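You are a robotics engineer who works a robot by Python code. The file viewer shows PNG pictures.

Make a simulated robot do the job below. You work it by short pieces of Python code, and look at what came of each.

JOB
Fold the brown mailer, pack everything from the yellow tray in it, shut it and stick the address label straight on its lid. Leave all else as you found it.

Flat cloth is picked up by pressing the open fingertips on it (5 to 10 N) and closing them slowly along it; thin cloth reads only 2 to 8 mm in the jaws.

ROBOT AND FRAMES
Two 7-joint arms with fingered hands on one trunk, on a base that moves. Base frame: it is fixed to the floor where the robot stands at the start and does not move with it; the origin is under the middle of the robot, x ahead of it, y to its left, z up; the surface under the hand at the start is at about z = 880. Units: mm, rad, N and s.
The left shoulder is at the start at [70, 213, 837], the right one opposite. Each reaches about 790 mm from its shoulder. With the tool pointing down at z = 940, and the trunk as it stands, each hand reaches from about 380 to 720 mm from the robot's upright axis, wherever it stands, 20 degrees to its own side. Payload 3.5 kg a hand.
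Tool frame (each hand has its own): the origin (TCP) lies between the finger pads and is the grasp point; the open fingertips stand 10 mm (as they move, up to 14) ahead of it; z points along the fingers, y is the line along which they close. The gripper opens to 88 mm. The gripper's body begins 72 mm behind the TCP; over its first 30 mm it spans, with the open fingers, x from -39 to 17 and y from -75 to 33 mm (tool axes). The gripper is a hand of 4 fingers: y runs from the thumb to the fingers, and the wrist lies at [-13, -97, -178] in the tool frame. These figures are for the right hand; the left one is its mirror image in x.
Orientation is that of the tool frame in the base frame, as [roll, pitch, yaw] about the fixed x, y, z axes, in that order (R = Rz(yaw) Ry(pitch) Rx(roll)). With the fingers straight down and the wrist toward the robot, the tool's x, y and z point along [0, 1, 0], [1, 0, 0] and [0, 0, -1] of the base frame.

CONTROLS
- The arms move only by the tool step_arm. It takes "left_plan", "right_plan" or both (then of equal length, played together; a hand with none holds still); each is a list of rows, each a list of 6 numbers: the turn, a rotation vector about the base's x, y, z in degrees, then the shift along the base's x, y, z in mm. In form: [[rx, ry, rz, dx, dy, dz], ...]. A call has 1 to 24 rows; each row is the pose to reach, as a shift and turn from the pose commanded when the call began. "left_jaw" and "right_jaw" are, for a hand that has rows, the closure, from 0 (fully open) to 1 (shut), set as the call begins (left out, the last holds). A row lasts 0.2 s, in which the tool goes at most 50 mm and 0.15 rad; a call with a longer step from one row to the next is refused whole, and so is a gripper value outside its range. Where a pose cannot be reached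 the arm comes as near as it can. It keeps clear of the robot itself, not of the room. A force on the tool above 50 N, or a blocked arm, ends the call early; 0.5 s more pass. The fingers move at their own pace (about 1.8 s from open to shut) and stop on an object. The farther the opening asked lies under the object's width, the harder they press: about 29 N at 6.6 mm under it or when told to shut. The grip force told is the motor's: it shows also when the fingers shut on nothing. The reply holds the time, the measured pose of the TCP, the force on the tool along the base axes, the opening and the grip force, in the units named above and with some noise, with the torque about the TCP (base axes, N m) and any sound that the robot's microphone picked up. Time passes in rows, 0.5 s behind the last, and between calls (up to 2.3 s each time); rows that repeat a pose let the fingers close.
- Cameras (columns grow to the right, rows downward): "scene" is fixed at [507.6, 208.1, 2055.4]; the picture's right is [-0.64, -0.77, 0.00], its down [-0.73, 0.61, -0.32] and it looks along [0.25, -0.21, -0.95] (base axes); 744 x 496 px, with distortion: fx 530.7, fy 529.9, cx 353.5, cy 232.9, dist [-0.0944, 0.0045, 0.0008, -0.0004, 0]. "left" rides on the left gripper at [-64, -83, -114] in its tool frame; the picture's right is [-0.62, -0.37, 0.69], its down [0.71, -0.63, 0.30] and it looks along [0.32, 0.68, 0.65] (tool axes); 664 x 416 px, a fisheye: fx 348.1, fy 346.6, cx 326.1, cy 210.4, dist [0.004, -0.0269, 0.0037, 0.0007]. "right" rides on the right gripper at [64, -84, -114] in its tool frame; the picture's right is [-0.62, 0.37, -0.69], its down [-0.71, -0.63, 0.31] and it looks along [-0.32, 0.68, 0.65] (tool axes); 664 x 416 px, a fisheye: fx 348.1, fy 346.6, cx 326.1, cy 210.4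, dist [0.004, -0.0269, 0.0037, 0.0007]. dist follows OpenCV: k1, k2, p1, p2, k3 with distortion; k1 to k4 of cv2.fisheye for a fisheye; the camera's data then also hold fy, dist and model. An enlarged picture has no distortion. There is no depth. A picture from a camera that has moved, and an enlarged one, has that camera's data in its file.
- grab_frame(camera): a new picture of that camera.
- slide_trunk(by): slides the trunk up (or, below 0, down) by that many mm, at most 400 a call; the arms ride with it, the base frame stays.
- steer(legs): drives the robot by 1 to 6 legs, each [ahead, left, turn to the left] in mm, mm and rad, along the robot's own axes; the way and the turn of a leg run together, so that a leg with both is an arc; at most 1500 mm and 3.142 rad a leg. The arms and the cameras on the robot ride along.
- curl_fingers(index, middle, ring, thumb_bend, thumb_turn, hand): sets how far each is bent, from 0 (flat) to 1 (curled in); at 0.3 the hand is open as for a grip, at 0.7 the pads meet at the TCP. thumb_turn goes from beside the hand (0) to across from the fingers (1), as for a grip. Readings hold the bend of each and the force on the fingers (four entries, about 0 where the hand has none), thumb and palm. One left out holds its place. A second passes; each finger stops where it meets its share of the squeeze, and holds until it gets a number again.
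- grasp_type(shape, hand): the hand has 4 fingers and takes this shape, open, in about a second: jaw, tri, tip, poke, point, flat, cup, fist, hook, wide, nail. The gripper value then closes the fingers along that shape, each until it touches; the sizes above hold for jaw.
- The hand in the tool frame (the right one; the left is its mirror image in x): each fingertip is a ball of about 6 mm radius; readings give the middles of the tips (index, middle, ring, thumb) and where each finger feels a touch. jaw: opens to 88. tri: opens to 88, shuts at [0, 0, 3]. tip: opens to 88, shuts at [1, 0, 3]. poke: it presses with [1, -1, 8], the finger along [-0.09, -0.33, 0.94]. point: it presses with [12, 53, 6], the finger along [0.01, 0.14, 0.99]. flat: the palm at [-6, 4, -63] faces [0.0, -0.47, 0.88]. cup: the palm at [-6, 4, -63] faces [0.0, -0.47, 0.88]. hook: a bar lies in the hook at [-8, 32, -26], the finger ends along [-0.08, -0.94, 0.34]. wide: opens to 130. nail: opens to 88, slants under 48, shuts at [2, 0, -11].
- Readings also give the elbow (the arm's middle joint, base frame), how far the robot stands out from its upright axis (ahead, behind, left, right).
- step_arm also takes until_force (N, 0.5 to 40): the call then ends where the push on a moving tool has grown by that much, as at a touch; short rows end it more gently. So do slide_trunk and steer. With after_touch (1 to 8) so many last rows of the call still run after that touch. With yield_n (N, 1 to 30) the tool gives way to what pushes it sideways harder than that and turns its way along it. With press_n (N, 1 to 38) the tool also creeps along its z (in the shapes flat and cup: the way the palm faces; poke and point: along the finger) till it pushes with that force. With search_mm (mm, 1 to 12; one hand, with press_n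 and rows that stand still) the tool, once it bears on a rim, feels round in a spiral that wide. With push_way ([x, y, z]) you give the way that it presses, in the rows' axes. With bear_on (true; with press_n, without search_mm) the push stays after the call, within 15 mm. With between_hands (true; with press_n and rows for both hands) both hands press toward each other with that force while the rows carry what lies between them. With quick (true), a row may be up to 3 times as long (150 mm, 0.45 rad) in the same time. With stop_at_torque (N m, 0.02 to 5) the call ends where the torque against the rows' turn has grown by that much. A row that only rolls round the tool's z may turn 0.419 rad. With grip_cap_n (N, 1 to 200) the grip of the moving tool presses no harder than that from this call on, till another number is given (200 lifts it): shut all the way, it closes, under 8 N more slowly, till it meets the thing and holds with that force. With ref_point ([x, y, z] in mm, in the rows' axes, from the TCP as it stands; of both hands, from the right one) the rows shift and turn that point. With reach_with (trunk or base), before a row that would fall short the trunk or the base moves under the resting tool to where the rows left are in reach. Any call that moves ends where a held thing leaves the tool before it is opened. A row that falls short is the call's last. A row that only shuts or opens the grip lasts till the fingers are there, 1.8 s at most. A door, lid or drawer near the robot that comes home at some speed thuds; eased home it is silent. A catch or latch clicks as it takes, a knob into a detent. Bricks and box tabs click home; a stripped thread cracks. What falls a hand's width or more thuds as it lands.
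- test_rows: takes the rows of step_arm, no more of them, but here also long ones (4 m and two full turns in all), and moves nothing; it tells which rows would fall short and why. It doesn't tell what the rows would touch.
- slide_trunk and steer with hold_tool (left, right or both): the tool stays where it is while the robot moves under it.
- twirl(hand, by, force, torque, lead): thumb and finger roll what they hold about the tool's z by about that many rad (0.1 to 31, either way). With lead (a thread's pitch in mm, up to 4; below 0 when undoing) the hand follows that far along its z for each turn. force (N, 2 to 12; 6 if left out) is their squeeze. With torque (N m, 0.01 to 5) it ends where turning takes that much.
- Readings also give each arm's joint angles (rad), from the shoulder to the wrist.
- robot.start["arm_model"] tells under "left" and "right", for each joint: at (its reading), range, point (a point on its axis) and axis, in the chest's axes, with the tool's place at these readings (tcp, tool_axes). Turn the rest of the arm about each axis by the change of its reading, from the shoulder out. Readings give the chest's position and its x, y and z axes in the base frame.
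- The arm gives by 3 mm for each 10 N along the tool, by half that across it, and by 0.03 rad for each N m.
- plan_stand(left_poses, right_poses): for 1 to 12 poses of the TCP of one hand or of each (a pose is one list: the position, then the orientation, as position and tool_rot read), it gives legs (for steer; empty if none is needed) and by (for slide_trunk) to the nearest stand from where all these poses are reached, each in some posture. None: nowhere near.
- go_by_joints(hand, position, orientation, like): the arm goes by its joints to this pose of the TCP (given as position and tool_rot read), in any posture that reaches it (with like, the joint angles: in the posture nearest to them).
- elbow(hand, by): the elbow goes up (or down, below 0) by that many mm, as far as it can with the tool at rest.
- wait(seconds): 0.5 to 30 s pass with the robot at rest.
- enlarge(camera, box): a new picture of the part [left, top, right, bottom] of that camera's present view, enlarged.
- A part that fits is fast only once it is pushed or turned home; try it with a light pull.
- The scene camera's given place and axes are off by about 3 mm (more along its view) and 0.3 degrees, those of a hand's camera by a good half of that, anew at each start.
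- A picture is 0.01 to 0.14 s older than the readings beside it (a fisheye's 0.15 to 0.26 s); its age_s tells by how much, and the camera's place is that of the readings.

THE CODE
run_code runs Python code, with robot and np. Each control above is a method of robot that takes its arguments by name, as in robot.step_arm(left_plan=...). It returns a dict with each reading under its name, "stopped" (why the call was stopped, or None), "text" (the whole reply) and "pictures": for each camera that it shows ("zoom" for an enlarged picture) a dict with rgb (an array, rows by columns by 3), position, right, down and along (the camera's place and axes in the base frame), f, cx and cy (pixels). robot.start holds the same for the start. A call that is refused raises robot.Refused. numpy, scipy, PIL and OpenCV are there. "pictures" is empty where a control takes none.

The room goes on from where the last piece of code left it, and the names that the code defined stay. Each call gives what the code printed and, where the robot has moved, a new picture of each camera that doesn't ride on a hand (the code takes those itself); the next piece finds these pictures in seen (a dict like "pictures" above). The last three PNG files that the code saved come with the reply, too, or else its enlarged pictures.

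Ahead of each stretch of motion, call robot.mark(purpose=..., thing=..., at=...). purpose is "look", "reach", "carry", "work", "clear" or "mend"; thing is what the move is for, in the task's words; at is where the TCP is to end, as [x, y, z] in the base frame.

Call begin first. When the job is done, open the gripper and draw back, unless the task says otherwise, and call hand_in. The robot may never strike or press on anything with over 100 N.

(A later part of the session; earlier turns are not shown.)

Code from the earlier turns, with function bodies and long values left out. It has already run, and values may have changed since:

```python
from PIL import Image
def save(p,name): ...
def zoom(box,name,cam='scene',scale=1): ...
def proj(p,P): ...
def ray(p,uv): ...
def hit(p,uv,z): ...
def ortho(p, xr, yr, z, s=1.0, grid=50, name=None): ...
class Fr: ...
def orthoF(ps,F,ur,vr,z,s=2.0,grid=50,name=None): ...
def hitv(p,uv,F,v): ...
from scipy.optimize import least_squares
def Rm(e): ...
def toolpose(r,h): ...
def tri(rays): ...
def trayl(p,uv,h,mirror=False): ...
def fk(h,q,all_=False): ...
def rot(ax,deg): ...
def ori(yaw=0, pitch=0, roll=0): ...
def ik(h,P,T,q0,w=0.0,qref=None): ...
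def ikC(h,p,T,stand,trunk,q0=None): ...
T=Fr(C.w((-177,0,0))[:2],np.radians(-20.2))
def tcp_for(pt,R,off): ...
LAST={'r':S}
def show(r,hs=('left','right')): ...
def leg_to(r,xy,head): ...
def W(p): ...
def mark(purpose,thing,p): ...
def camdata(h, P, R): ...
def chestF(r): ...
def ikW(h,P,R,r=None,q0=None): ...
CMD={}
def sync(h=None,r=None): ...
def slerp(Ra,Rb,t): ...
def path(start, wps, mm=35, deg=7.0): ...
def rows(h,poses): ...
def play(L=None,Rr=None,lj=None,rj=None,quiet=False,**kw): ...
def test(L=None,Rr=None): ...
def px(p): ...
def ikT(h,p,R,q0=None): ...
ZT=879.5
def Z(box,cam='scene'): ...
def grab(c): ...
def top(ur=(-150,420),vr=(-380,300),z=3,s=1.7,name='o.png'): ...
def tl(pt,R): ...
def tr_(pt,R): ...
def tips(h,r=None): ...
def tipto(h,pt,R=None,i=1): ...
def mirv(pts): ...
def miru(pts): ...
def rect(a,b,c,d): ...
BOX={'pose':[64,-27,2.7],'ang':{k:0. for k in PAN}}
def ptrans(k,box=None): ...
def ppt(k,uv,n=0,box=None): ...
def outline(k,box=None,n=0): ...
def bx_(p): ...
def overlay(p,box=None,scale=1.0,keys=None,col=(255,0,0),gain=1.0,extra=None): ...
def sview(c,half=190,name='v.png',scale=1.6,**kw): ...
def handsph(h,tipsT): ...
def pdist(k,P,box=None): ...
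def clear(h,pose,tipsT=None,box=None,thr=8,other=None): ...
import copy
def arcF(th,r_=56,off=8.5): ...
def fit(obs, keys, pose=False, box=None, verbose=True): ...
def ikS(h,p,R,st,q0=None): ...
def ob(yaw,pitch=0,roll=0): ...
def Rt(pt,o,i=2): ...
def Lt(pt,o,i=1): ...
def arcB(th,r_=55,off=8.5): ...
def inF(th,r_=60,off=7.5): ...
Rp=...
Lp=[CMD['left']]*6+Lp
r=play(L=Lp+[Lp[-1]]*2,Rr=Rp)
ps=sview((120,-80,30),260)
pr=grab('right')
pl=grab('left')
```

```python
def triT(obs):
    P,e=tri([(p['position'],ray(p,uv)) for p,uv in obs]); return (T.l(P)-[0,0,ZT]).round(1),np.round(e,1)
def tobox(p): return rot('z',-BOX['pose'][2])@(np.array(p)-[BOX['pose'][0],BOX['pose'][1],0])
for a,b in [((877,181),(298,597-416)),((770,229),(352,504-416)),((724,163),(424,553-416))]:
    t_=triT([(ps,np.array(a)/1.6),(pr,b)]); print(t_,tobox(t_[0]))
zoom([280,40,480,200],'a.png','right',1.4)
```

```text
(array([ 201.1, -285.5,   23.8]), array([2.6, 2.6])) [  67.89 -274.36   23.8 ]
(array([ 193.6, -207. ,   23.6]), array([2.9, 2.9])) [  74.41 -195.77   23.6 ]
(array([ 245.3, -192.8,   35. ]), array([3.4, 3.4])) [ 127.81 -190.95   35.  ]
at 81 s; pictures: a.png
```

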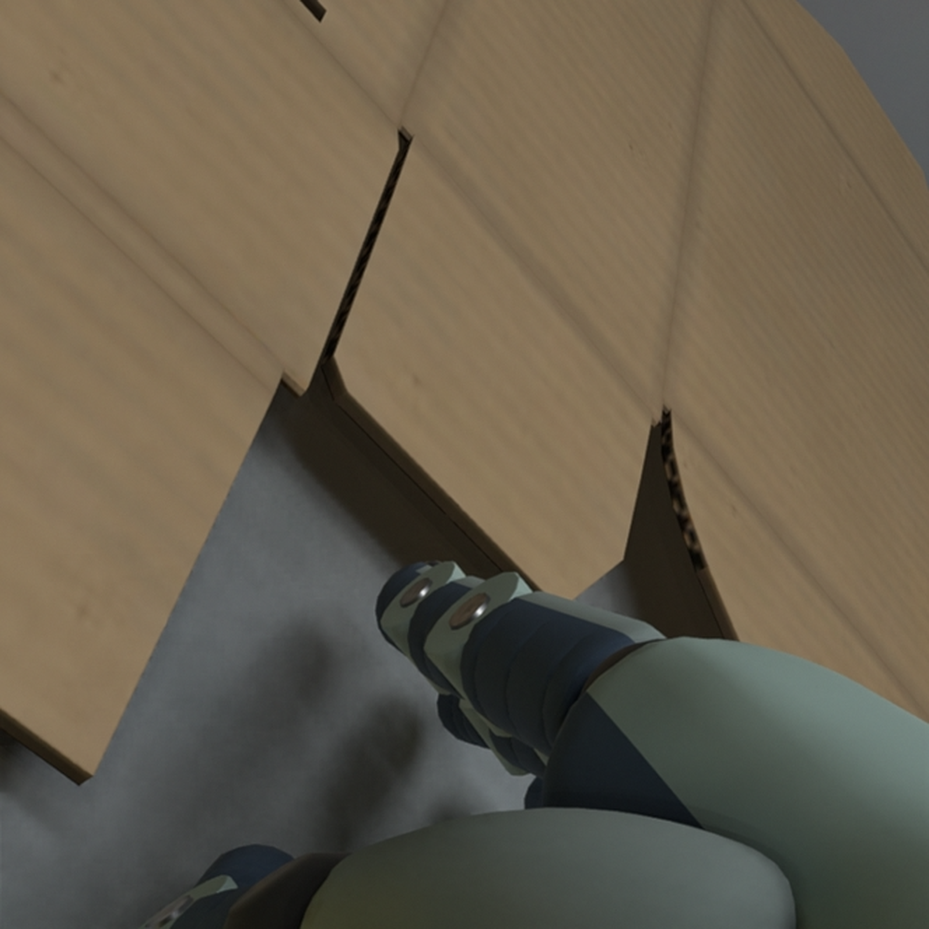

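```python
BOX['ang']['F']=38
Lh=Lt((8,-40,6),(5,-8))
def rB(th,yaw,pitch=-10,v=-92,r_=96):
    u,z=arcB(th,r_,8.5); return Rt((u,v,z),(yaw,pitch),0)
for th,yaw,v in [(12,68,-138),(22,68,-118),(35,68,-98),(50,70,-92),(70,72,-92),(90,75,-92),(110,75,-92),(125,75,-92),(140,75,-92),(150,75,-92)]:
    b=copy.deepcopy(BOX); b['ang']['B']=th-2; b['ang']['lid']=8*min(1,th/60)
    pose=rB(th,yaw,v=v); q,e,pts=ikT('right',*pose)
    print(th,round(e,1),q,clear('right',pose,box=b,thr=3,other=('left',Lh)),'| L',{k:v for k,v in clear('left',Lh,box=b,thr=6).items() if 'base' not in k and 'table' not in k})
```

```text
12 0.0 [ 1.84 -0.1   0.51  0.34  0.23 -1.26 -1.25] {'dR:idx': -7, 'dR:mid': -6, 'dR:ring': -8, 'table:mid': 1} | L {}
22 0.0 [ 1.84 -0.14  0.49  0.28  0.16 -1.3  -1.15] {'dR:idx': -6, 'dR:mid': -8, 'dR:ring': -7} | L {}
35 0.0 [ 1.9  -0.17  0.52  0.33  0.23 -1.3  -1.16] {'lid:idx': -6, 'dR:idx': -5, 'dR:mid': -7, 'dR:ring': -8} | L {}
50 0.0 [ 1.99 -0.16  0.58  0.43  0.35 -1.28 -1.26] {'lid:idx': -8, 'dR:idx': -3, 'dR:palm': -3, 'dR:mid': -9, 'dR:ring': -10} | L {}
70 0.0 [ 2.12 -0.08  0.71  0.67  0.53 -1.18 -1.41] {'lid:idx': -7, 'dR:idx': -7, 'dR:palm': -11, 'dR:thumb': 2, 'dR:mid': -9} | L {}
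90 0.0 [ 2.21  0.01  0.81  0.89  0.61 -1.08 -1.47] {'lid:idx': -3, 'dR:idx': -10, 'dR:palm': -16, 'dR:thumb': -3} | L {}
110 0.0 [ 2.28  0.13  0.91  1.16  0.66 -0.94 -1.44] {'lid:idx': 1, 'dR:thumb': -6} | L {}
125 0.0 [ 2.31  0.2   0.96  1.33  0.66 -0.84 -1.39] {'lid:idx': 1, 'dR:thumb': -7} | L {}
140 0.0 [ 2.32  0.25  0.98  1.47  0.64 -0.75 -1.34] {'lid:idx': 1, 'dR:thumb': -2} | L {'lid:ring_': -12, 'lid:wrist': 4, 'tuck:ring_': -12, 'tuck:wrist': -30}
150 0.0 [ 2.31  0.28  0.98  1.55  0.63 -0.69 -1.32] {'lid:idx': 1, 'dR:thumb': 0} | L {'lid:idx': 6, 'lid:ring_': 4, 'lid:palm': -15, 'lid:thumb': -8, 'tuck:ring_': -10, 'tuck:palm': -1}
at 81 s; pictures: none, as the robot has not moved
```

```python
Rp=path(CMD['right'],[(*Rt((166,-196,17),(70,-8),0),20),(*Rt((173,-165,14),(66,-9),0),14),(*Rt((174,-140,14),(66,-9),0),10)])
mark('reach','lid of the mailer',Rp[-1][0])
r=play(Rr=Rp); print([tobox(t) for t in tips('right')])
pr=grab('right'); save(pr,'r.png')
```

```text
t 83.6 stopped None
  right T [ 271.5 -220.     7.8] y [ 0.24  0.96 -0.16] z [-0.04 -0.15 -0.99] F [0.6 0.3 0.1] w 43.0 g 0.0 ff [0.0, 0.1, 0.0, 0.1, 0.0, 0.0] elbow [  -8. -385.  203.]
  > left_touch: [-, [6.7, 94.1, -14.0], -, -]
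[array([ 174.02, -141.35,   15.4 ]), array([ 193.84, -144.1 ,    9.3 ]), array([ 207.8 , -155.76,   14.7 ]), array([ 151.97, -194.99,   19.9 ])]
at 84 s; pictures: scene, r.png
```

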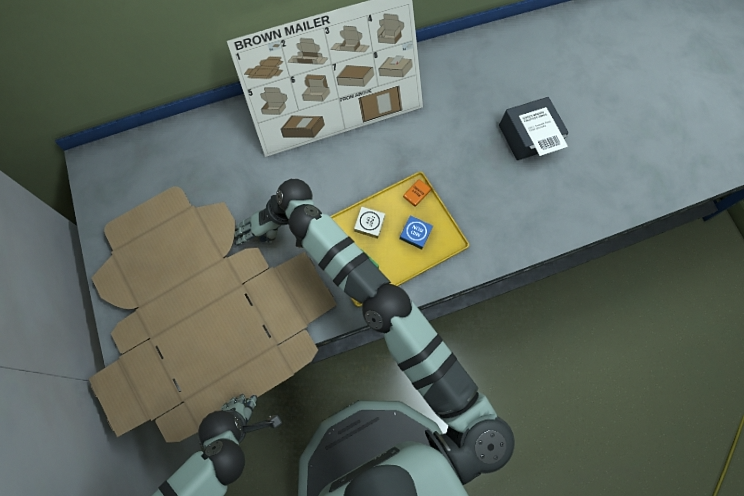

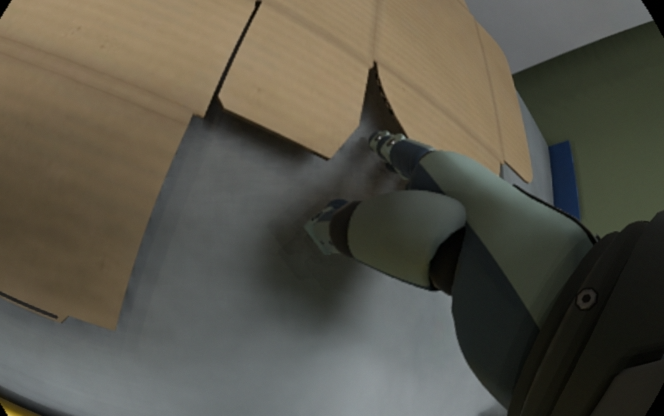

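```python
ps=sview((150,-80,30),230,keys=[],extra=list(tips('right')))
zoom([330,60,470,200],'a.png','right',1.2)
```

```text
at 84 s; pictures: v.png, a.png
```

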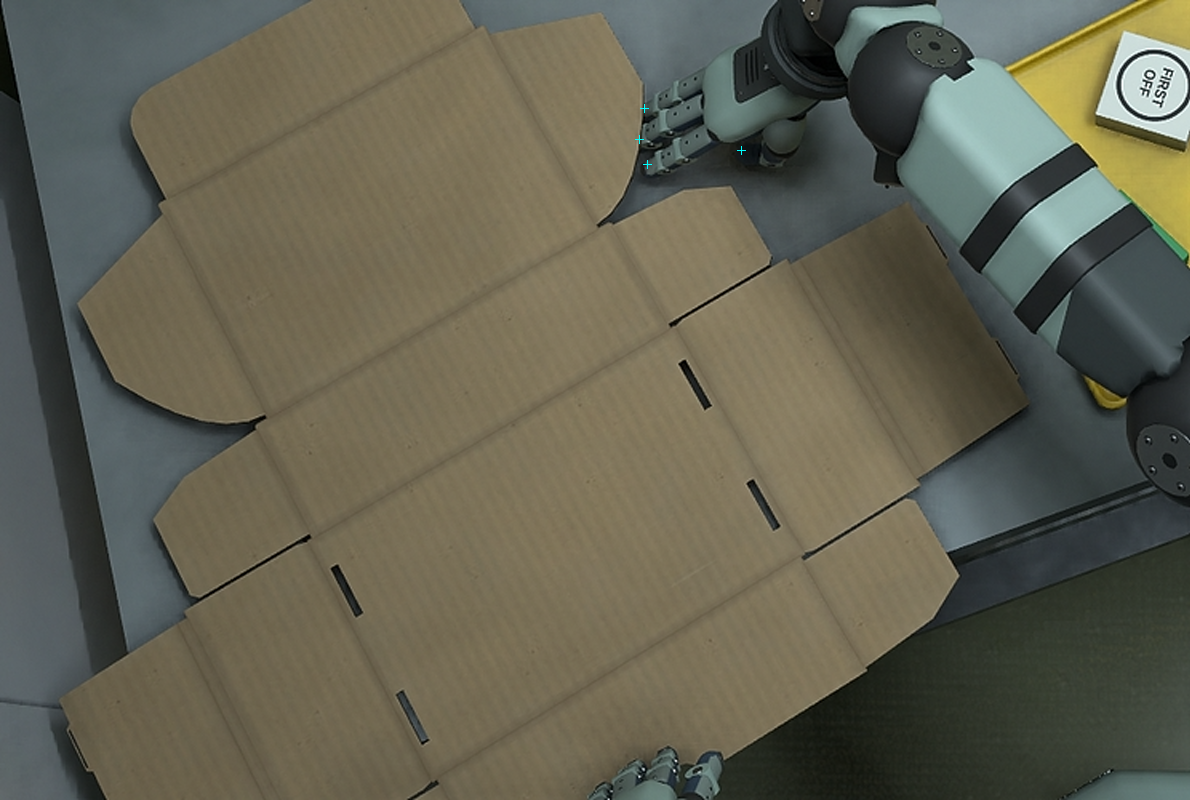

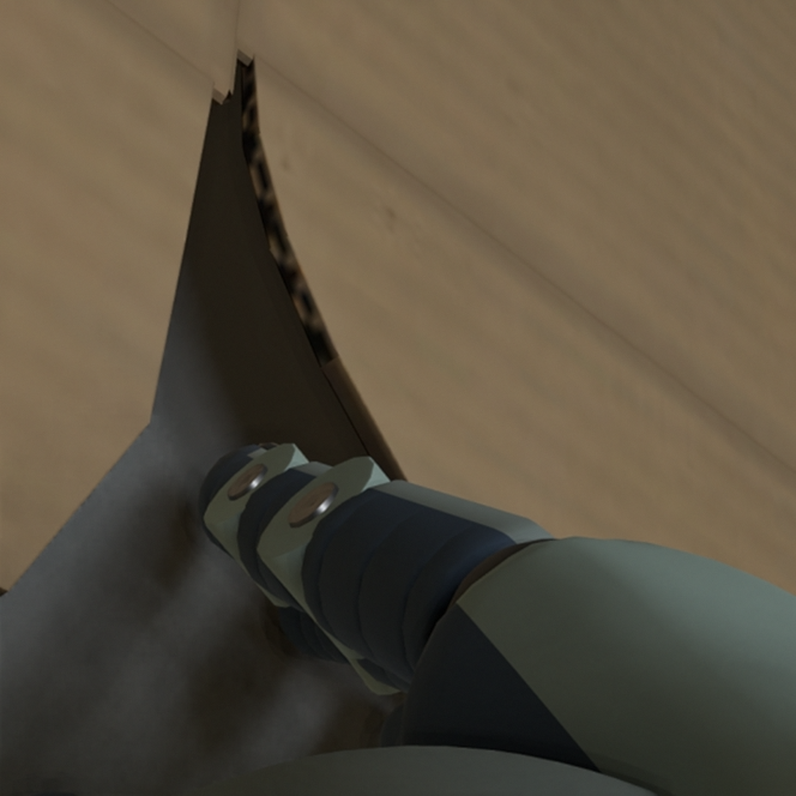

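```python
def fit(obs,keys,pose=False,tilt=False,box=None,verbose=True):
    box=box or BOX; b=copy.deepcopy(box); n=len(keys)
    def setx(x):
        for i,k in enumerate(keys): b['ang'][k]=float(x[i])
        if pose: b['pose']=[float(a) for a in x[n:n+3]]
        if tilt: b['tilt']=float(x[-1])
    def f(x):
        setx(x); o=[]
        for ob_ in obs:
            p,k,q,uv=ob_[:4]; P=W(ppt(k,q,ob_[4] if len(ob_)>4 else 0,b)); o.append((proj(p,P)-np.array(uv))*np.linalg.norm(P-p['position'])/p['f'])
        return np.concatenate(o)
    s=least_squares(f,[b['ang'][k] for k in keys]+(list(b['pose']) if pose else [])+([b.get('tilt',0) or 1] if tilt else [])); setx(s.x)
    if verbose: print({k:round(b['ang'][k],1) for k in keys},np.round(b['pose'],1),b.get('tilt'),'res mm',s.fun.round(1))
    box.update(b); return b
bb=copy.deepcopy(BOX); k=1.6
fit([(pr,'B',(151.5,-115.5),(369,72),1.5),(pr,'eBR',(133.5,-188),(328,157),1.5),(pr,'eBR',(79.5,-115),(259,2),1.5),(pr,'iR',(70.5,-274.5),(116,328),1.5),(pr,'oR',(78,-194.5),(204,116),1.5),
     (ps,'B',(151.5,-115.5),np.array((610,223))/k),(ps,'B',(151.5,115.5),np.array((256,428))/k),(ps,'iR',(-70.5,-274.5),np.array((1029,405))/k),(ps,'lid',(300.5,-108),np.array((485,28))/k),(ps,'lid',(300.5,108),np.array((160,203))/k),(ps,'base',(-76.5,-116),np.array((804,556))/k)],['B'],pose=True,tilt=True,box=bb)
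print(outline('dR',bb).round(0)); print(tips('right'))
```

```text
{'B': -3.2} [ 81.1 -23.7  12. ] 6.046456265978319 res mm [-1.1 -2.2 -2.   1.4 -0.1 -1.2 -2.6  1.1 -1.8 -0.2 -0.8 -0.7 -0.3 -1.8  0.  -2.9 -0.8 -0.9  0.   1.9 -3.2 -1.6]
[[ 253.  -97.   24.]
 [ 260. -113.   24.]
 [ 278. -128.   25.]
 [ 298. -138.   26.]
 [ 328. -148.   28.]
 [ 381. -137.   31.]
 [ 389.  -68.   30.]]
[[ 282.  -135.8   15.4]
 [ 302.  -135.     9.3]
 [ 317.8 -144.    14.7]
 [ 269.8 -192.5   19.9]]
at 84 s; pictures: none, as the robot has not moved
```

```python
BOX['pose']=[81.5,-24,12.0]
p0,Ra=CMD['left']
Lp=path((p0,Ra),[(p0+[0,0,-9],None,2.5)])
mark('work','front wall of the mailer',Lp[-1][0])
Rp=[CMD['right']]*5+path(CMD['right'],[(*Rt((170,-118,14),(64,-9),0),7)])
r=play(L=Lp,Rr=Rp); print(tips('left')[1],[tobox(t) for t in tips('right')])
pr=grab('right'); save(pr,'r.png')
ps=sview((150,-80,30),230,keys=[],extra=list(tips('right')))
```

```text
dev right [ 2.6 -2.2  0.3]
t 86.1 stopped None
  left T [-127.9  -55.7   28.5] y [ 0.82  0.15 -0.55] z [-0.54 -0.1  -0.84] F [-1.2 -0.7  2.3] w 0.0 g 0.1 ff [0.1, 2.9, 0.0, 0.0, 0.1, 0.1] elbow [-264.  148.  342.]
  right T [ 264.3 -190.4    6.8] y [ 0.24  0.96 -0.16] z [-0.04 -0.15 -0.99] F [0.2 1.  1. ] w 43.0 g 0.4 ff [0.0, 0.0, 0.0, 0.0, 0.2, 0.0] elbow [ -11. -365.  201.]
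  > left_touch: [-, [4.9, 96.5, -16.9], -, -]
[-45.6 -31.3  -6.3] [array([ 171.87, -120.67,   14.4 ]), array([ 191.69, -124.07,    8.3 ]), array([ 205.28, -136.15,   13.7 ]), array([ 148.14, -173.59,   18.9 ])]
at 86 s; pictures: scene, r.png, v.png
```

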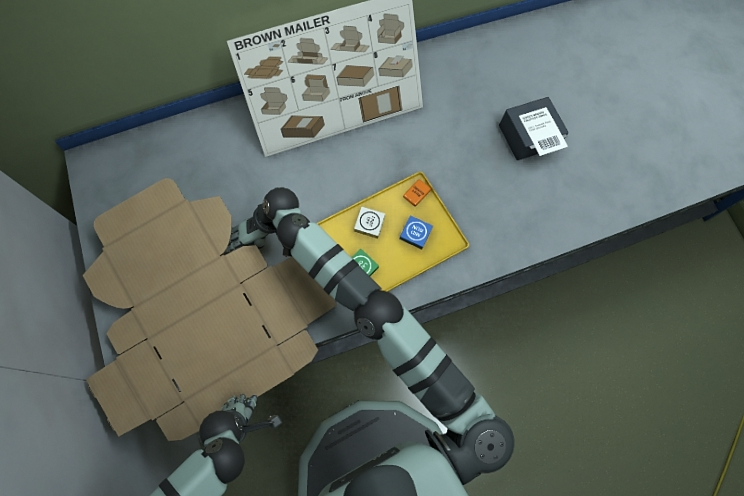

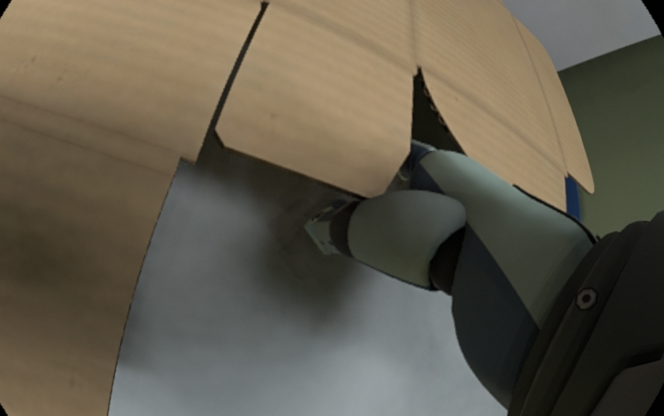

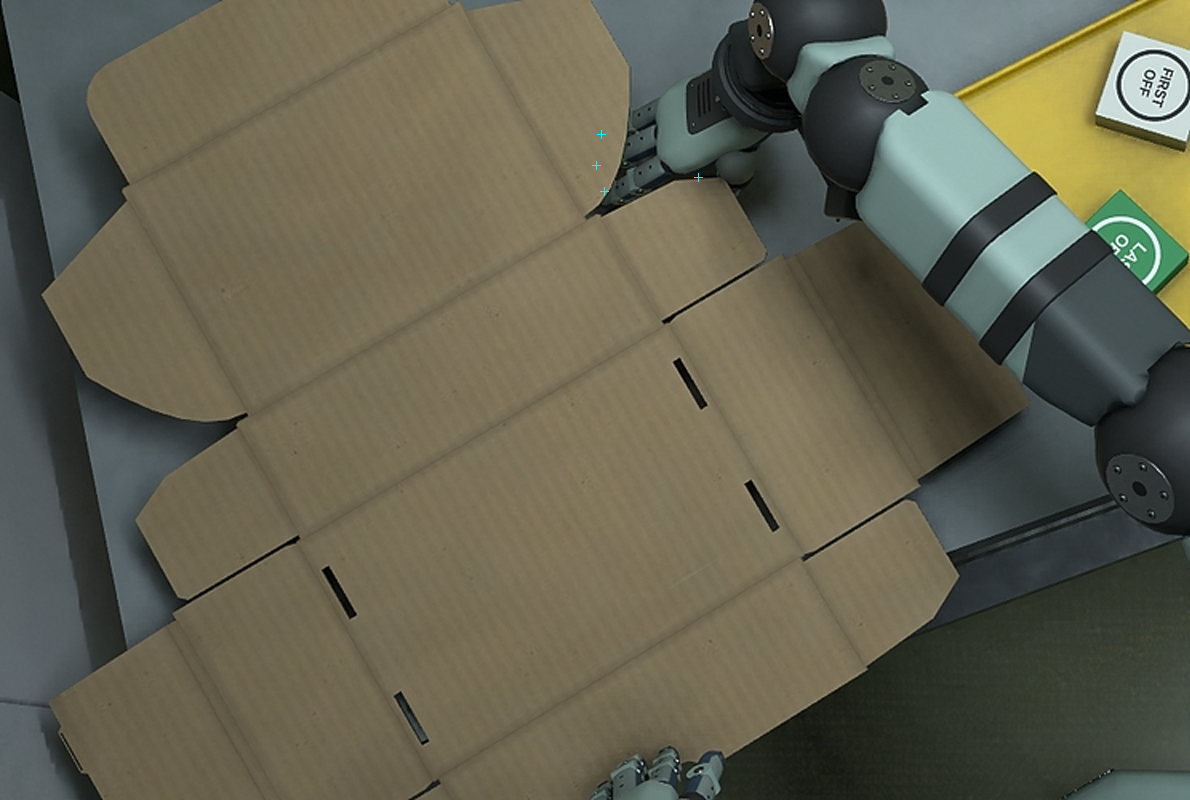

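```python
Lh=Lt((0,-62,14),(3,-3))
Lp=path(CMD['left'],[(*Lt((-133,20,12),(0,-34)),7),(*Lt((-127,20,34),(0,-33)),9),(*Lt((-108,12,64),(0,-30)),14),(*Lt((-35,-40,55),(2,-12)),22),(*Lh,14)])
for pp in Lp: print(clear('left',pp,thr=5),end=' ')
mark('reach','floor of the mailer',Lh[0])
r=play(L=Lp); print(tobox(tips('left')[1]))
ps=sview((120,-50,30),260,extra=list(tips('right')))
pr=grab('right'); pl=grab('left'); Image.fromarray(np.vstack([overlay(pl,keys=[]),overlay(pr,keys=[])])).save('h.png')
```

```text
{'F:idx': 3, 'F:ring': 5} {'F:idx': 2, 'F:ring': 4} {'F:idx': 2, 'F:ring': 4} {'F:idx': -3, 'F:mid': 1, 'F:ring': -1} {'F:idx': -6, 'F:mid': -4, 'F:ring': -4} {'F:idx': -7, 'F:mid': -8, 'F:ring': -8} {'F:idx': 1, 'F:mid': -1, 'F:ring': 1} {} {} {} {} {} {} {} {} {} {} {} {} {'base:mid': 5} t 91.3 stopped None
  left T [   8.  -117.    -0.2] y [ 0.97  0.26 -0.05] z [-0.05 -0.01 -1.  ] F [-0.4 -0.7  0.2] w 0.0 g 0.0 ff [0.1, 0.0, 0.0, 0.0, 0.0, 0.0] elbow [-178.   43.  365.]
[ -2.89 -62.67  11.2 ]
at 91 s; pictures: scene, v.png, h.png
```

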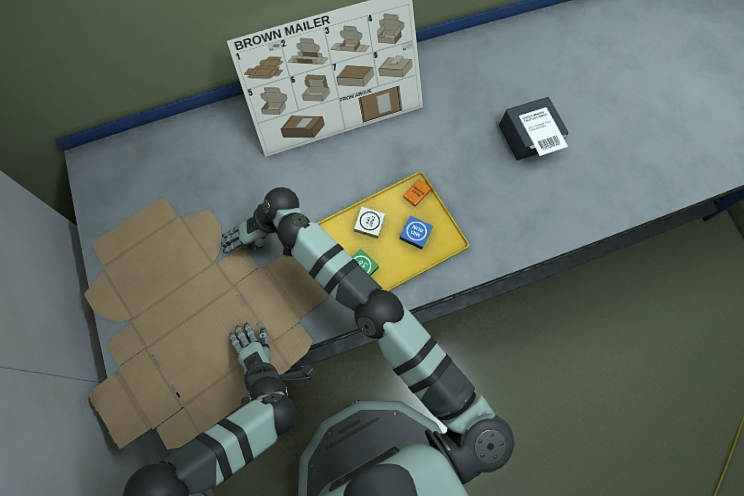

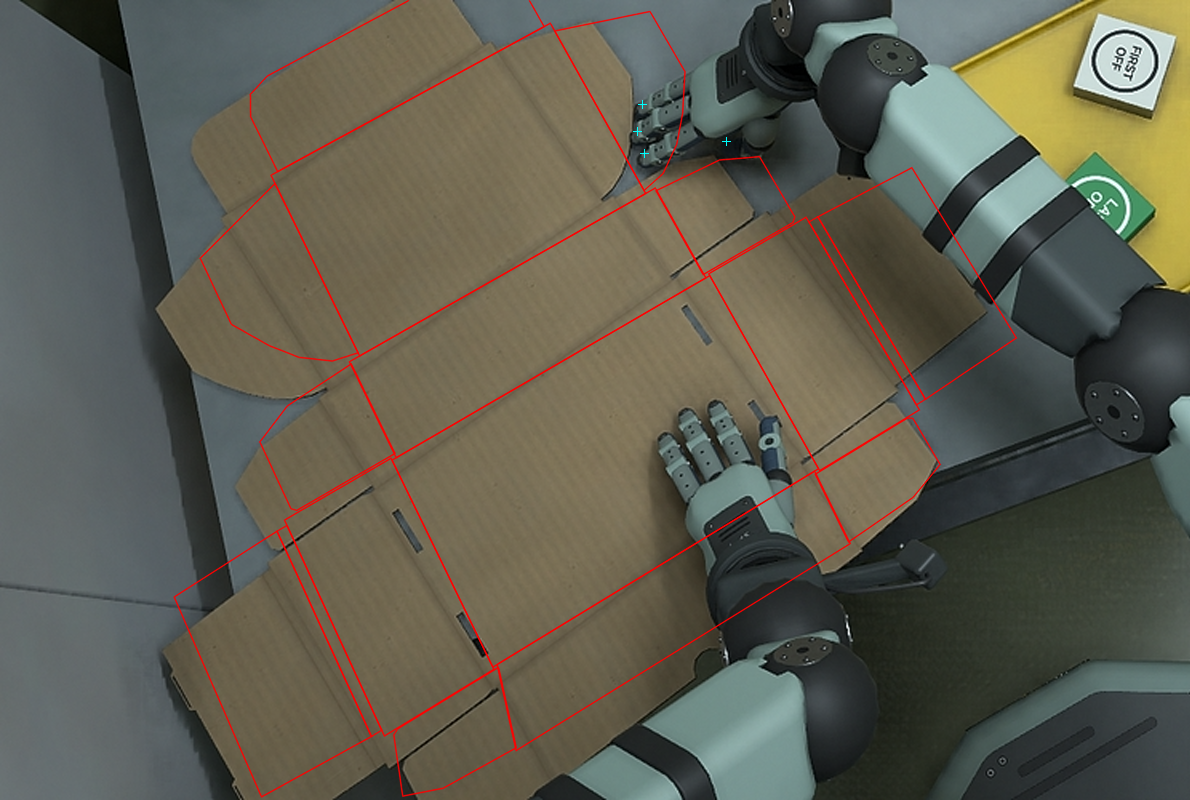

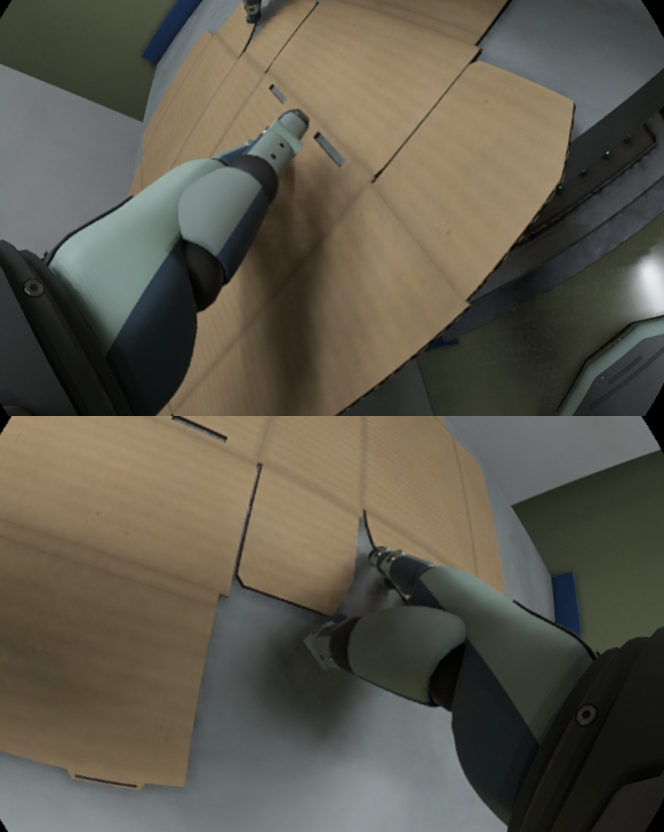

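```python
_=top(ur=(-160,460),vr=(-360,320),s=1.5)
k=1.6; bb=copy.deepcopy(BOX); bb['tilt']=0
fit([(ps,'B',(151.5,-115.5),np.array((612,197))/k),(ps,'B',(151.5,115.5),np.array((318,398))/k),(ps,'iR',(-70.5,-274.5),np.array((987,313))/k),(ps,'lid',(300.5,-108),np.array((490,42))/k),(ps,'iL',(70.5,274.5),np.array((164,650))/k),(ps,'base',(-76.5,-116),np.array((803,463))/k),(ps,'base',(-76.5,116),np.array((497,688))/k),(ps,'F',(-151.5,-11),np.array((722,652))/k),(pl,'F',(-151.5,-115.5),(470,301))],['F'],pose=True,box=bb); BOX.update(bb)
```

```text
{'F': 12.9} [ 77.5 -11.9  17.6] 0 res mm [ 0.5 -0.1  1.4  0.6  0.1 -1.4  1.1  0.8 -0.1  0.8 -2.5 -1.2  0.3 -1.7  0.9  1.3 -1.8  1.2]
at 91 s; pictures: o.png
```

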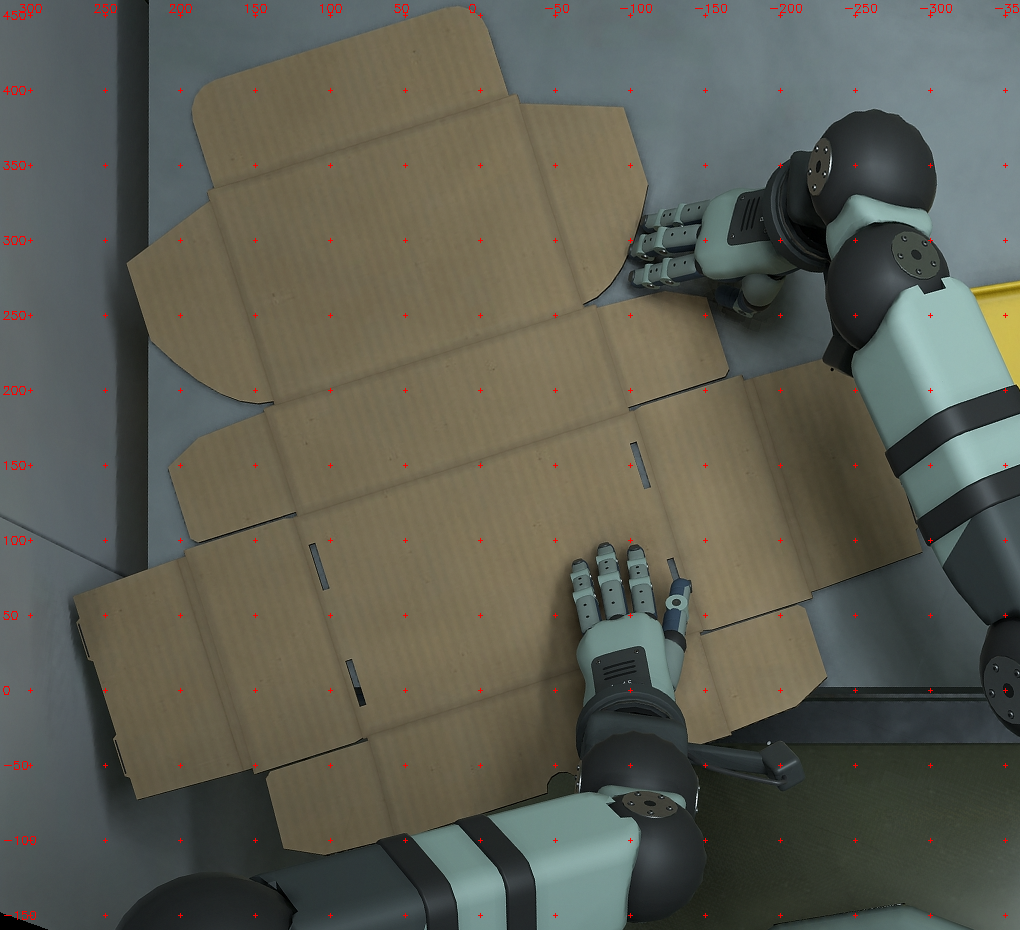

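```python
Lh=Lt((45,0,14),(-15,-48))
Lp=path(CMD['left'],[(*Lt((15,-40,35),(-3,-20)),15),(*Lh,12)])
Lh2=Lt((45,0,7),(-15,-48))
def rF(th,v=8,o=(28,-8)):
    u,z=arcF(th); return Rt((u,v,z),o,2)
Rp=path(CMD['right'],[(CMD['right'][0]+[-8,-22,30],None,20),(*Rt((20,-200,70),(45,-10),2),36),(*Rt((-130,-110,62),(30,-10),2),34),(*Rt((-172,-25,35),(28,-8),2),28),(*Rt((-168,-10,-12),(28,-8),2),16),(*Rt((-135,8,-20),(28,-8),2),12)])
print(len(Lp),len(Rp))
for i,pp in enumerate(Rp): print(clear('right',pp,thr=6,other=('left',Lp[min(i,len(Lp)-1)])),end=' ')
test(Lp,Rp)
for th in (30,60,90,120,145,165):
    b=copy.deepcopy(BOX); b['ang']['F']=th; pose=rF(th); q,e,pts=ikT('right',*pose)
    print(th,round(e,1),q,clear('right',pose,box=b,thr=10,other=('left',Lh2)),'| L',{k:v for k,v in clear('left',Lh2,box=b,thr=10).items() if 'base' not in k and 'table' not in k})
```

```text
12 25
{} {} {} {} {} {} {} {} {} {} {} {} {} {} {} {} {} {} {} {} {} {} {} {} {} right hand would fall short: row 16, 17, 19, 20 (row 16: the arm would meet the robot's body; short by 4.0 mm and 0.0 rad; the last pose is in reach with the trunk moved by 100.0 mm; with reach_with the robot looks for a place from which the rows are in reach)
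left fingertips at the last pose, as now bent (base frame): [[857.0, 341.0, 902.0], [865.0, 358.0, 893.0], [869.0, 377.0, 901.0], [842.0, 320.0, 939.0]]
right fingertips at the last pose, as now bent (base frame): [[669.0, 406.0, 861.0], [683.0, 391.0, 855.0], [686.0, 373.0, 861.0], [617.0, 379.0, 864.0]]
30 0.0 [ 2.54 -0.18  1.41  2.04  0.86 -0.17  0.19] {'F:idx': 7, 'F:mid': 3, 'F:ring': -3} | L {}
60 0.0 [ 2.56 -0.15  1.4   1.96  0.86 -0.24  0.11] {'F:mid': 7, 'F:ring': 1} | L {}
90 0.0 [ 2.54 -0.14  1.36  1.87  0.86 -0.28  0.01] {'F:mid': 5, 'F:ring': 1} | L {}
120 0.0 [ 2.49 -0.16  1.31  1.78  0.85 -0.29 -0.08] {'F:mid': 2, 'F:ring': 1} | L {}
145 0.0 [ 2.44 -0.18  1.26  1.72  0.84 -0.27 -0.13] {'F:mid': -1, 'F:ring': 1} | L {}
165 0.0 [ 2.39 -0.19  1.23  1.7   0.82 -0.23 -0.16] {'base:mid': 10, 'F:idx': 6, 'F:mid': -3, 'F:ring': 1} | L {}
at 91 s; pictures: scene
```

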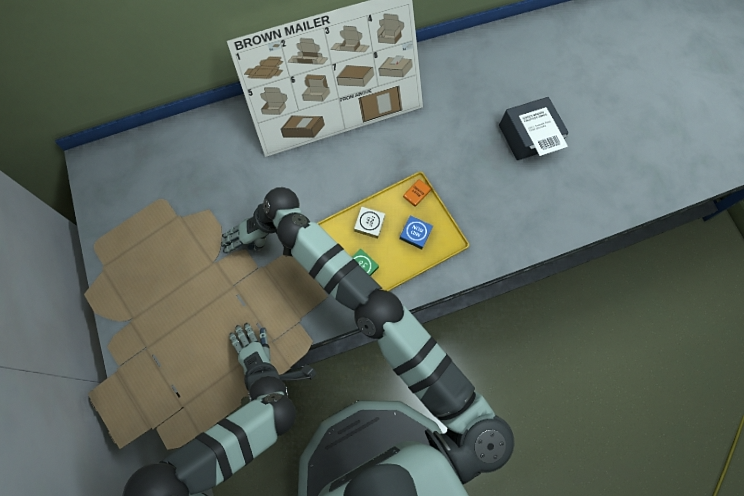

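```python
Rp=path(CMD['right'],[(CMD['right'][0]+[-8,-22,30],None,20),(*Rt((20,-190,70),(48,-14),2),36),(*Rt((-110,-70,62),(32,-20),2),34),(*Rt((-168,-8,36),(28,-22),2),28),(*Rt((-165,-4,-4),(28,-18),2),16),(*Rt((-134,8,-14),(28,-12),2),12)])
for i,pp in enumerate(Rp): print(clear('right',pp,thr=6,other=('left',Lp[min(i,len(Lp)-1)])),end=' ')
t=test(Lp,Rp)
if 'every row' in t['text']:
    mark('reach','front wall of the mailer',Rp[-1][0])
    r=play(L=Lp,Rr=Rp); print(tobox(tips('left')[1]),tobox(tips('right')[2]))
    p0,Ra=CMD['left']; dz=tips('left')[1][2]-8.3+4.5
    r=play(L=path((p0,Ra),[(p0+[0,0,-dz],None,3)])+[(p0+[0,0,-dz],Ra)]*2); print(tobox(tips('left')[1]))
    ps=sview((40,-20,20),200,extra=list(tips('right')))
```

```text
{} {} {} {} {} {} {} {} {} {} {} {} {} {} {} {} {} {} {} {} {} {} {'F:ring': 6} {'F:ring': 2} every row is in reach
left fingertips at the last pose, as now bent (base frame): [[857.0, 341.0, 902.0], [865.0, 358.0, 893.0], [869.0, 377.0, 901.0], [842.0, 320.0, 939.0]]
right fingertips at the last pose, as now bent (base frame): [[670.0, 406.0, 867.0], [683.0, 391.0, 861.0], [687.0, 373.0, 867.0], [619.0, 379.0, 874.0]]
t 97.0 stopped None
  left T [48.  -9.6 68.6] y [ 0.67  0.03 -0.74] z [-0.74 -0.03 -0.67] F [0.7 1.  0.3] w 0.0 g 0.0 ff [0.0, 0.0, 0.0, 0.0, 0.0, 0.1] elbow [-136.   -2.  336.]
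  right T [-132.3  -88.5  -17.1] y [ 0.69  0.7  -0.21] z [-0.15 -0.15 -0.98] F [0.2 0.2 0.6] w 42.8 g 0.0 ff [0.0, 0.0, 0.0, 0.0, 0.0, 0.0] elbow [ -95. -347.  339.]
[43.23  1.25 13.5 ] [-135.34    6.39  -14.7 ]
   dev left [ 0.5 -0.1  3.5]
t 98.6 stopped None
  left T [ 50.5 -10.3  62.9] y [ 0.68  0.04 -0.73] z [-0.73 -0.03 -0.69] F [-2.5  0.6  9.2] w 0.0 g 0.1 ff [0.0, 9.2, 0.0, 0.1, 0.0, 0.0] elbow [-137.    5.  335.]
  > left_touch: [-, [7.2, 95.5, -14.6], -, -]
[46.54  0.09  8.6 ]
at 99 s; pictures: scene, v.png
```

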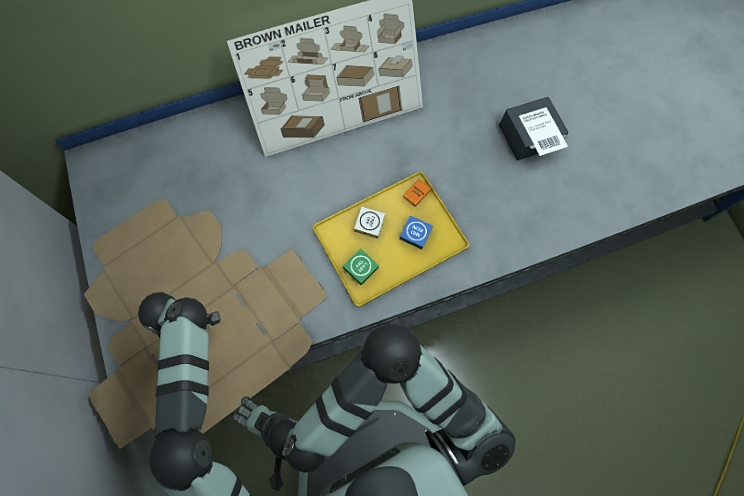

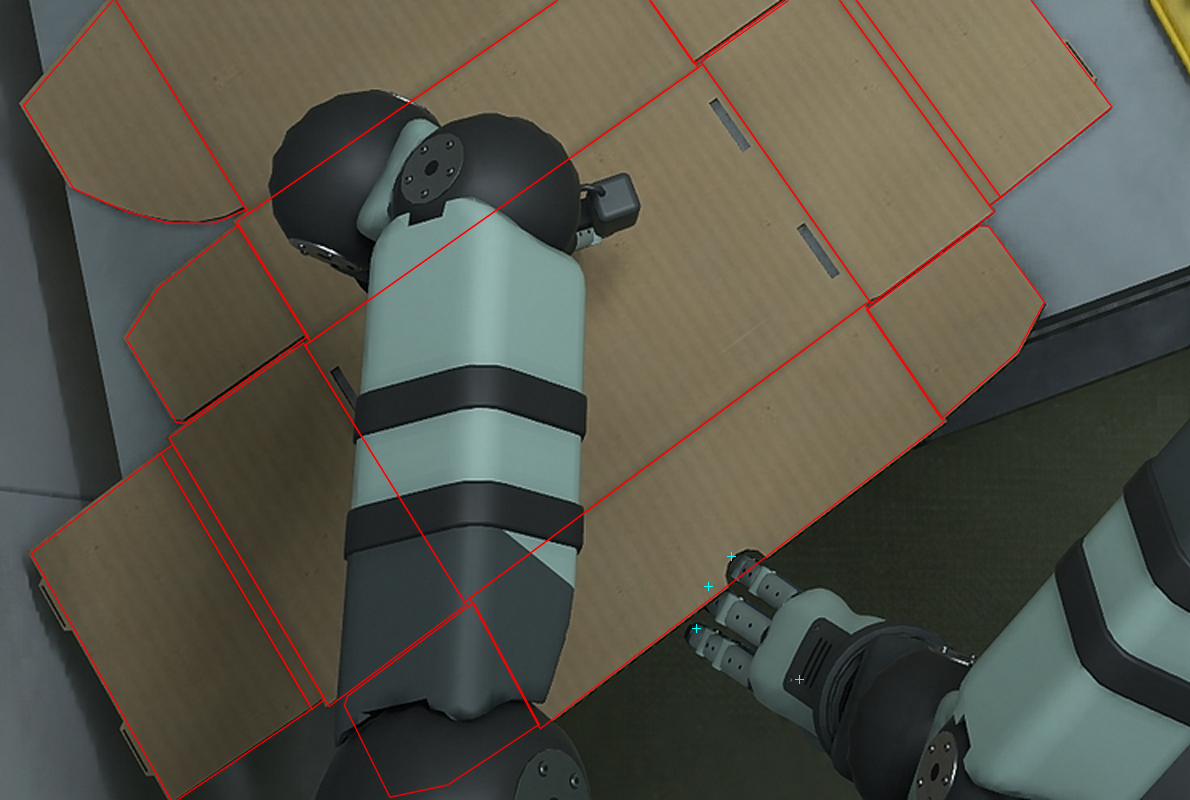

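```python
def rF(th,v=24,o=(26,-10),r_=54):
    u,z=arcF(th,r_); return Rt((u,v,z),o,2)
p0,Ra=CMD['left']; Lp=[(p0+[0,0,-2],Ra)]
def rep(r,h='right'): print('   F box',(np.array(r[h+'_ft_force'])@T.R@rot('z',BOX['pose'][2])).round(1),r[h+'_finger forces'],[tobox(t).round(0) for t in tips(h,r)[:3]])
Rp=path(CMD['right'],[(*Rt((-132,24,-10),(26,-10),2),10),(*Rt((-130,24,8),(26,-10),2),10)]+[(*rF(t),12) for t in (30,42,54,66,78,90,100)])
mark('work','front wall of the mailer',rF(165)[0])
r=play(L=Lp,Rr=Rp+[Rp[-1]]*2); rep(r); rep(r,'left')
BOX['ang']['F']=100; ps=sview((40,-20,20),200,extra=list(tips('right')))
```

```text
dev left [0.1 0.7 3.9]
t 101.9 stopped None
  left T [50.1 -9.5 61.3] y [ 0.69  0.04 -0.72] z [-0.72 -0.03 -0.69] F [2.6 1.1 6.3] w 0.0 g 0.1 ff [0.0, 6.3, 0.1, 0.1, 0.0, 0.1] elbow [-140.    3.  333.]
  right T [-82.4 -51.9  52.2] y [ 0.71  0.68 -0.17] z [-0.12 -0.12 -0.98] F [-2.8 -1.1 -0.7] w 43.4 g 1.7 ff [0.1, 2.0, 1.0, 0.0, 0.1, 0.0] elbow [-111. -355.  349.]
  > left_touch: [-, [6.9, 99.5, -21.6], -, -]
  > right_touch: [-, [-12.1, 94.6, -14.9], [-33.0, 81.9, -15.7], -]
   F box [-3.  -0.2 -0.7] [0.1, 2.0, 1.0, 0.0, 0.1, 0.0] [array([-93.,  57.,  58.]), array([-82.,  43.,  51.]), array([-82.,  19.,  54.])]
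   F box [2.8 0.2 6.3] [0.0, 6.3, 0.1, 0.1, 0.0, 0.1] [array([ 41., -17.,  17.]), array([54., -1.,  9.]), array([51., 19., 16.])]
at 102 s; pictures: scene, v.png
```

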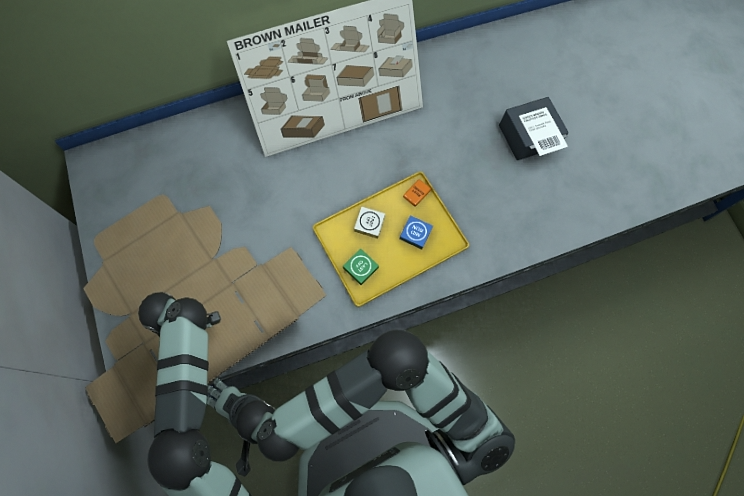

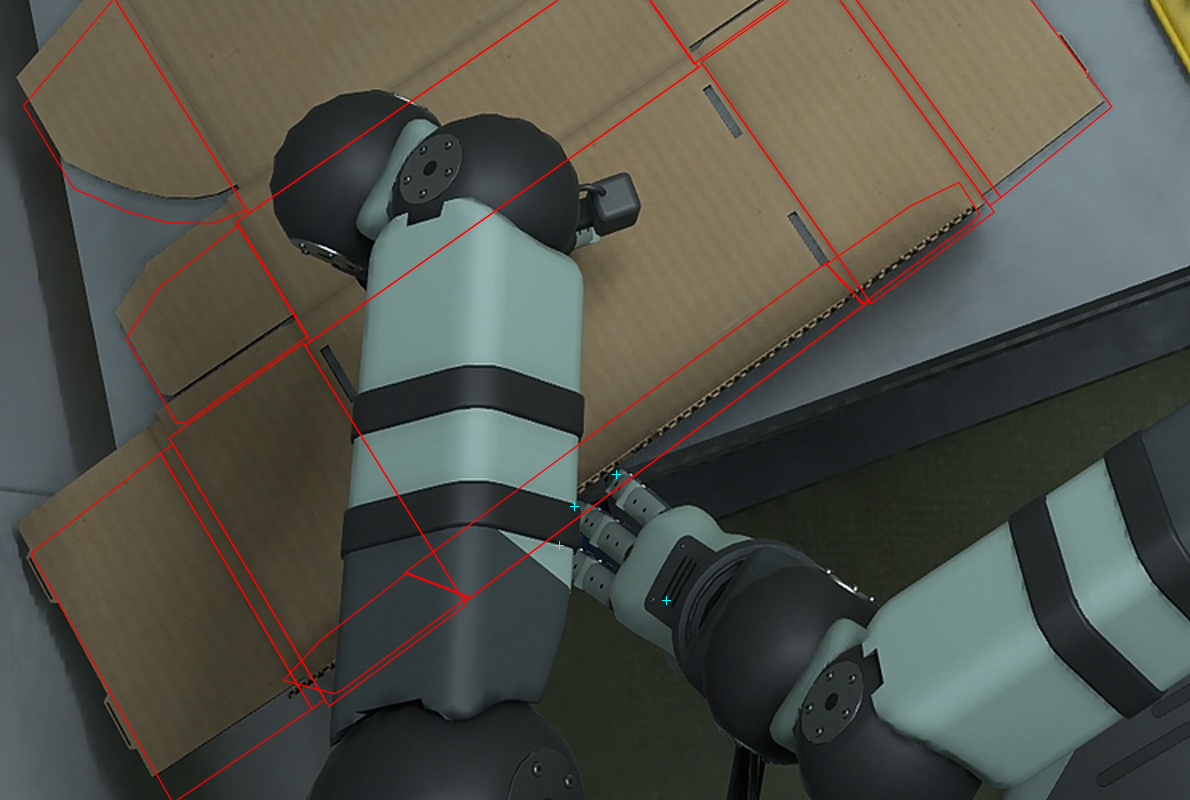

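```python
c=bx_((12,0,0)); BOX['pose']=[c[0],c[1],16.2]
def rF(th,v=24,o=(26,-10),r_=53):
    u,z=arcF(th,r_,4.0); return Rt((u+2,v,z),o,2)
p0,Ra=CMD['left']; Lp=[(p0+[0,0,-2],Ra),(p0+[0,0,-4],Ra)]
Rp=path(CMD['right'],[(*rF(t),14) for t in (92,104,116,128,140,150,158,164)])
r=play(L=Lp,Rr=Rp+[Rp[-1]]*2); rep(r); rep(r,'left')
BOX['ang']['F']=160; ps=sview((40,-20,20),200,extra=list(tips('right')))
pr=grab('right'); pl=grab('left'); Image.fromarray(np.vstack([overlay(pl,keys=['F','base','eFR']),overlay(pr,keys=['F','base','eFR'])])).save('h.png')
```

```text
dev left [ 3.  -1.   6.9]
   dev right [-1.8  1.1 10.6]
t 104.6 stopped None
  left T [ 53.1 -11.1  60.3] y [ 0.71  0.04 -0.71] z [-0.71 -0.03 -0.71] F [ 5.5  1.  13.6] w 0.0 g 0.1 ff [0.0, 13.0, 0.0, 0.0, 0.1, 0.1] elbow [-138.    7.  334.]
  right T [-20.6 -22.4  29.1] y [ 0.72  0.68 -0.12] z [-0.09 -0.08 -0.99] F [-11.5  -2.4  14.2] w 43.7 g 9.2 ff [0.1, 18.2, 0.1, 0.0, 0.0, 0.0] elbow [ -99. -331.  319.]
  > left_touch: [-, [7.9, 95.0, -14.3], -, -]
  > right_touch: [-, [-14.1, 97.0, -19.3], -, -]
   F box [-11.7   0.9  14.2] [0.1, 18.2, 0.1, 0.0, 0.0, 0.0] [array([-39.,  64.,  40.]), array([-22.,  50.,  38.]), array([-22.,  31.,  39.])]
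   F box [ 5.6 -0.6 13.6] [0.0, 13.0, 0.0, 0.0, 0.1, 0.1] [array([ 33., -19.,  18.]), array([38., -0.,  9.]), array([42., 17., 17.])]
at 105 s; pictures: scene, v.png, h.png
```

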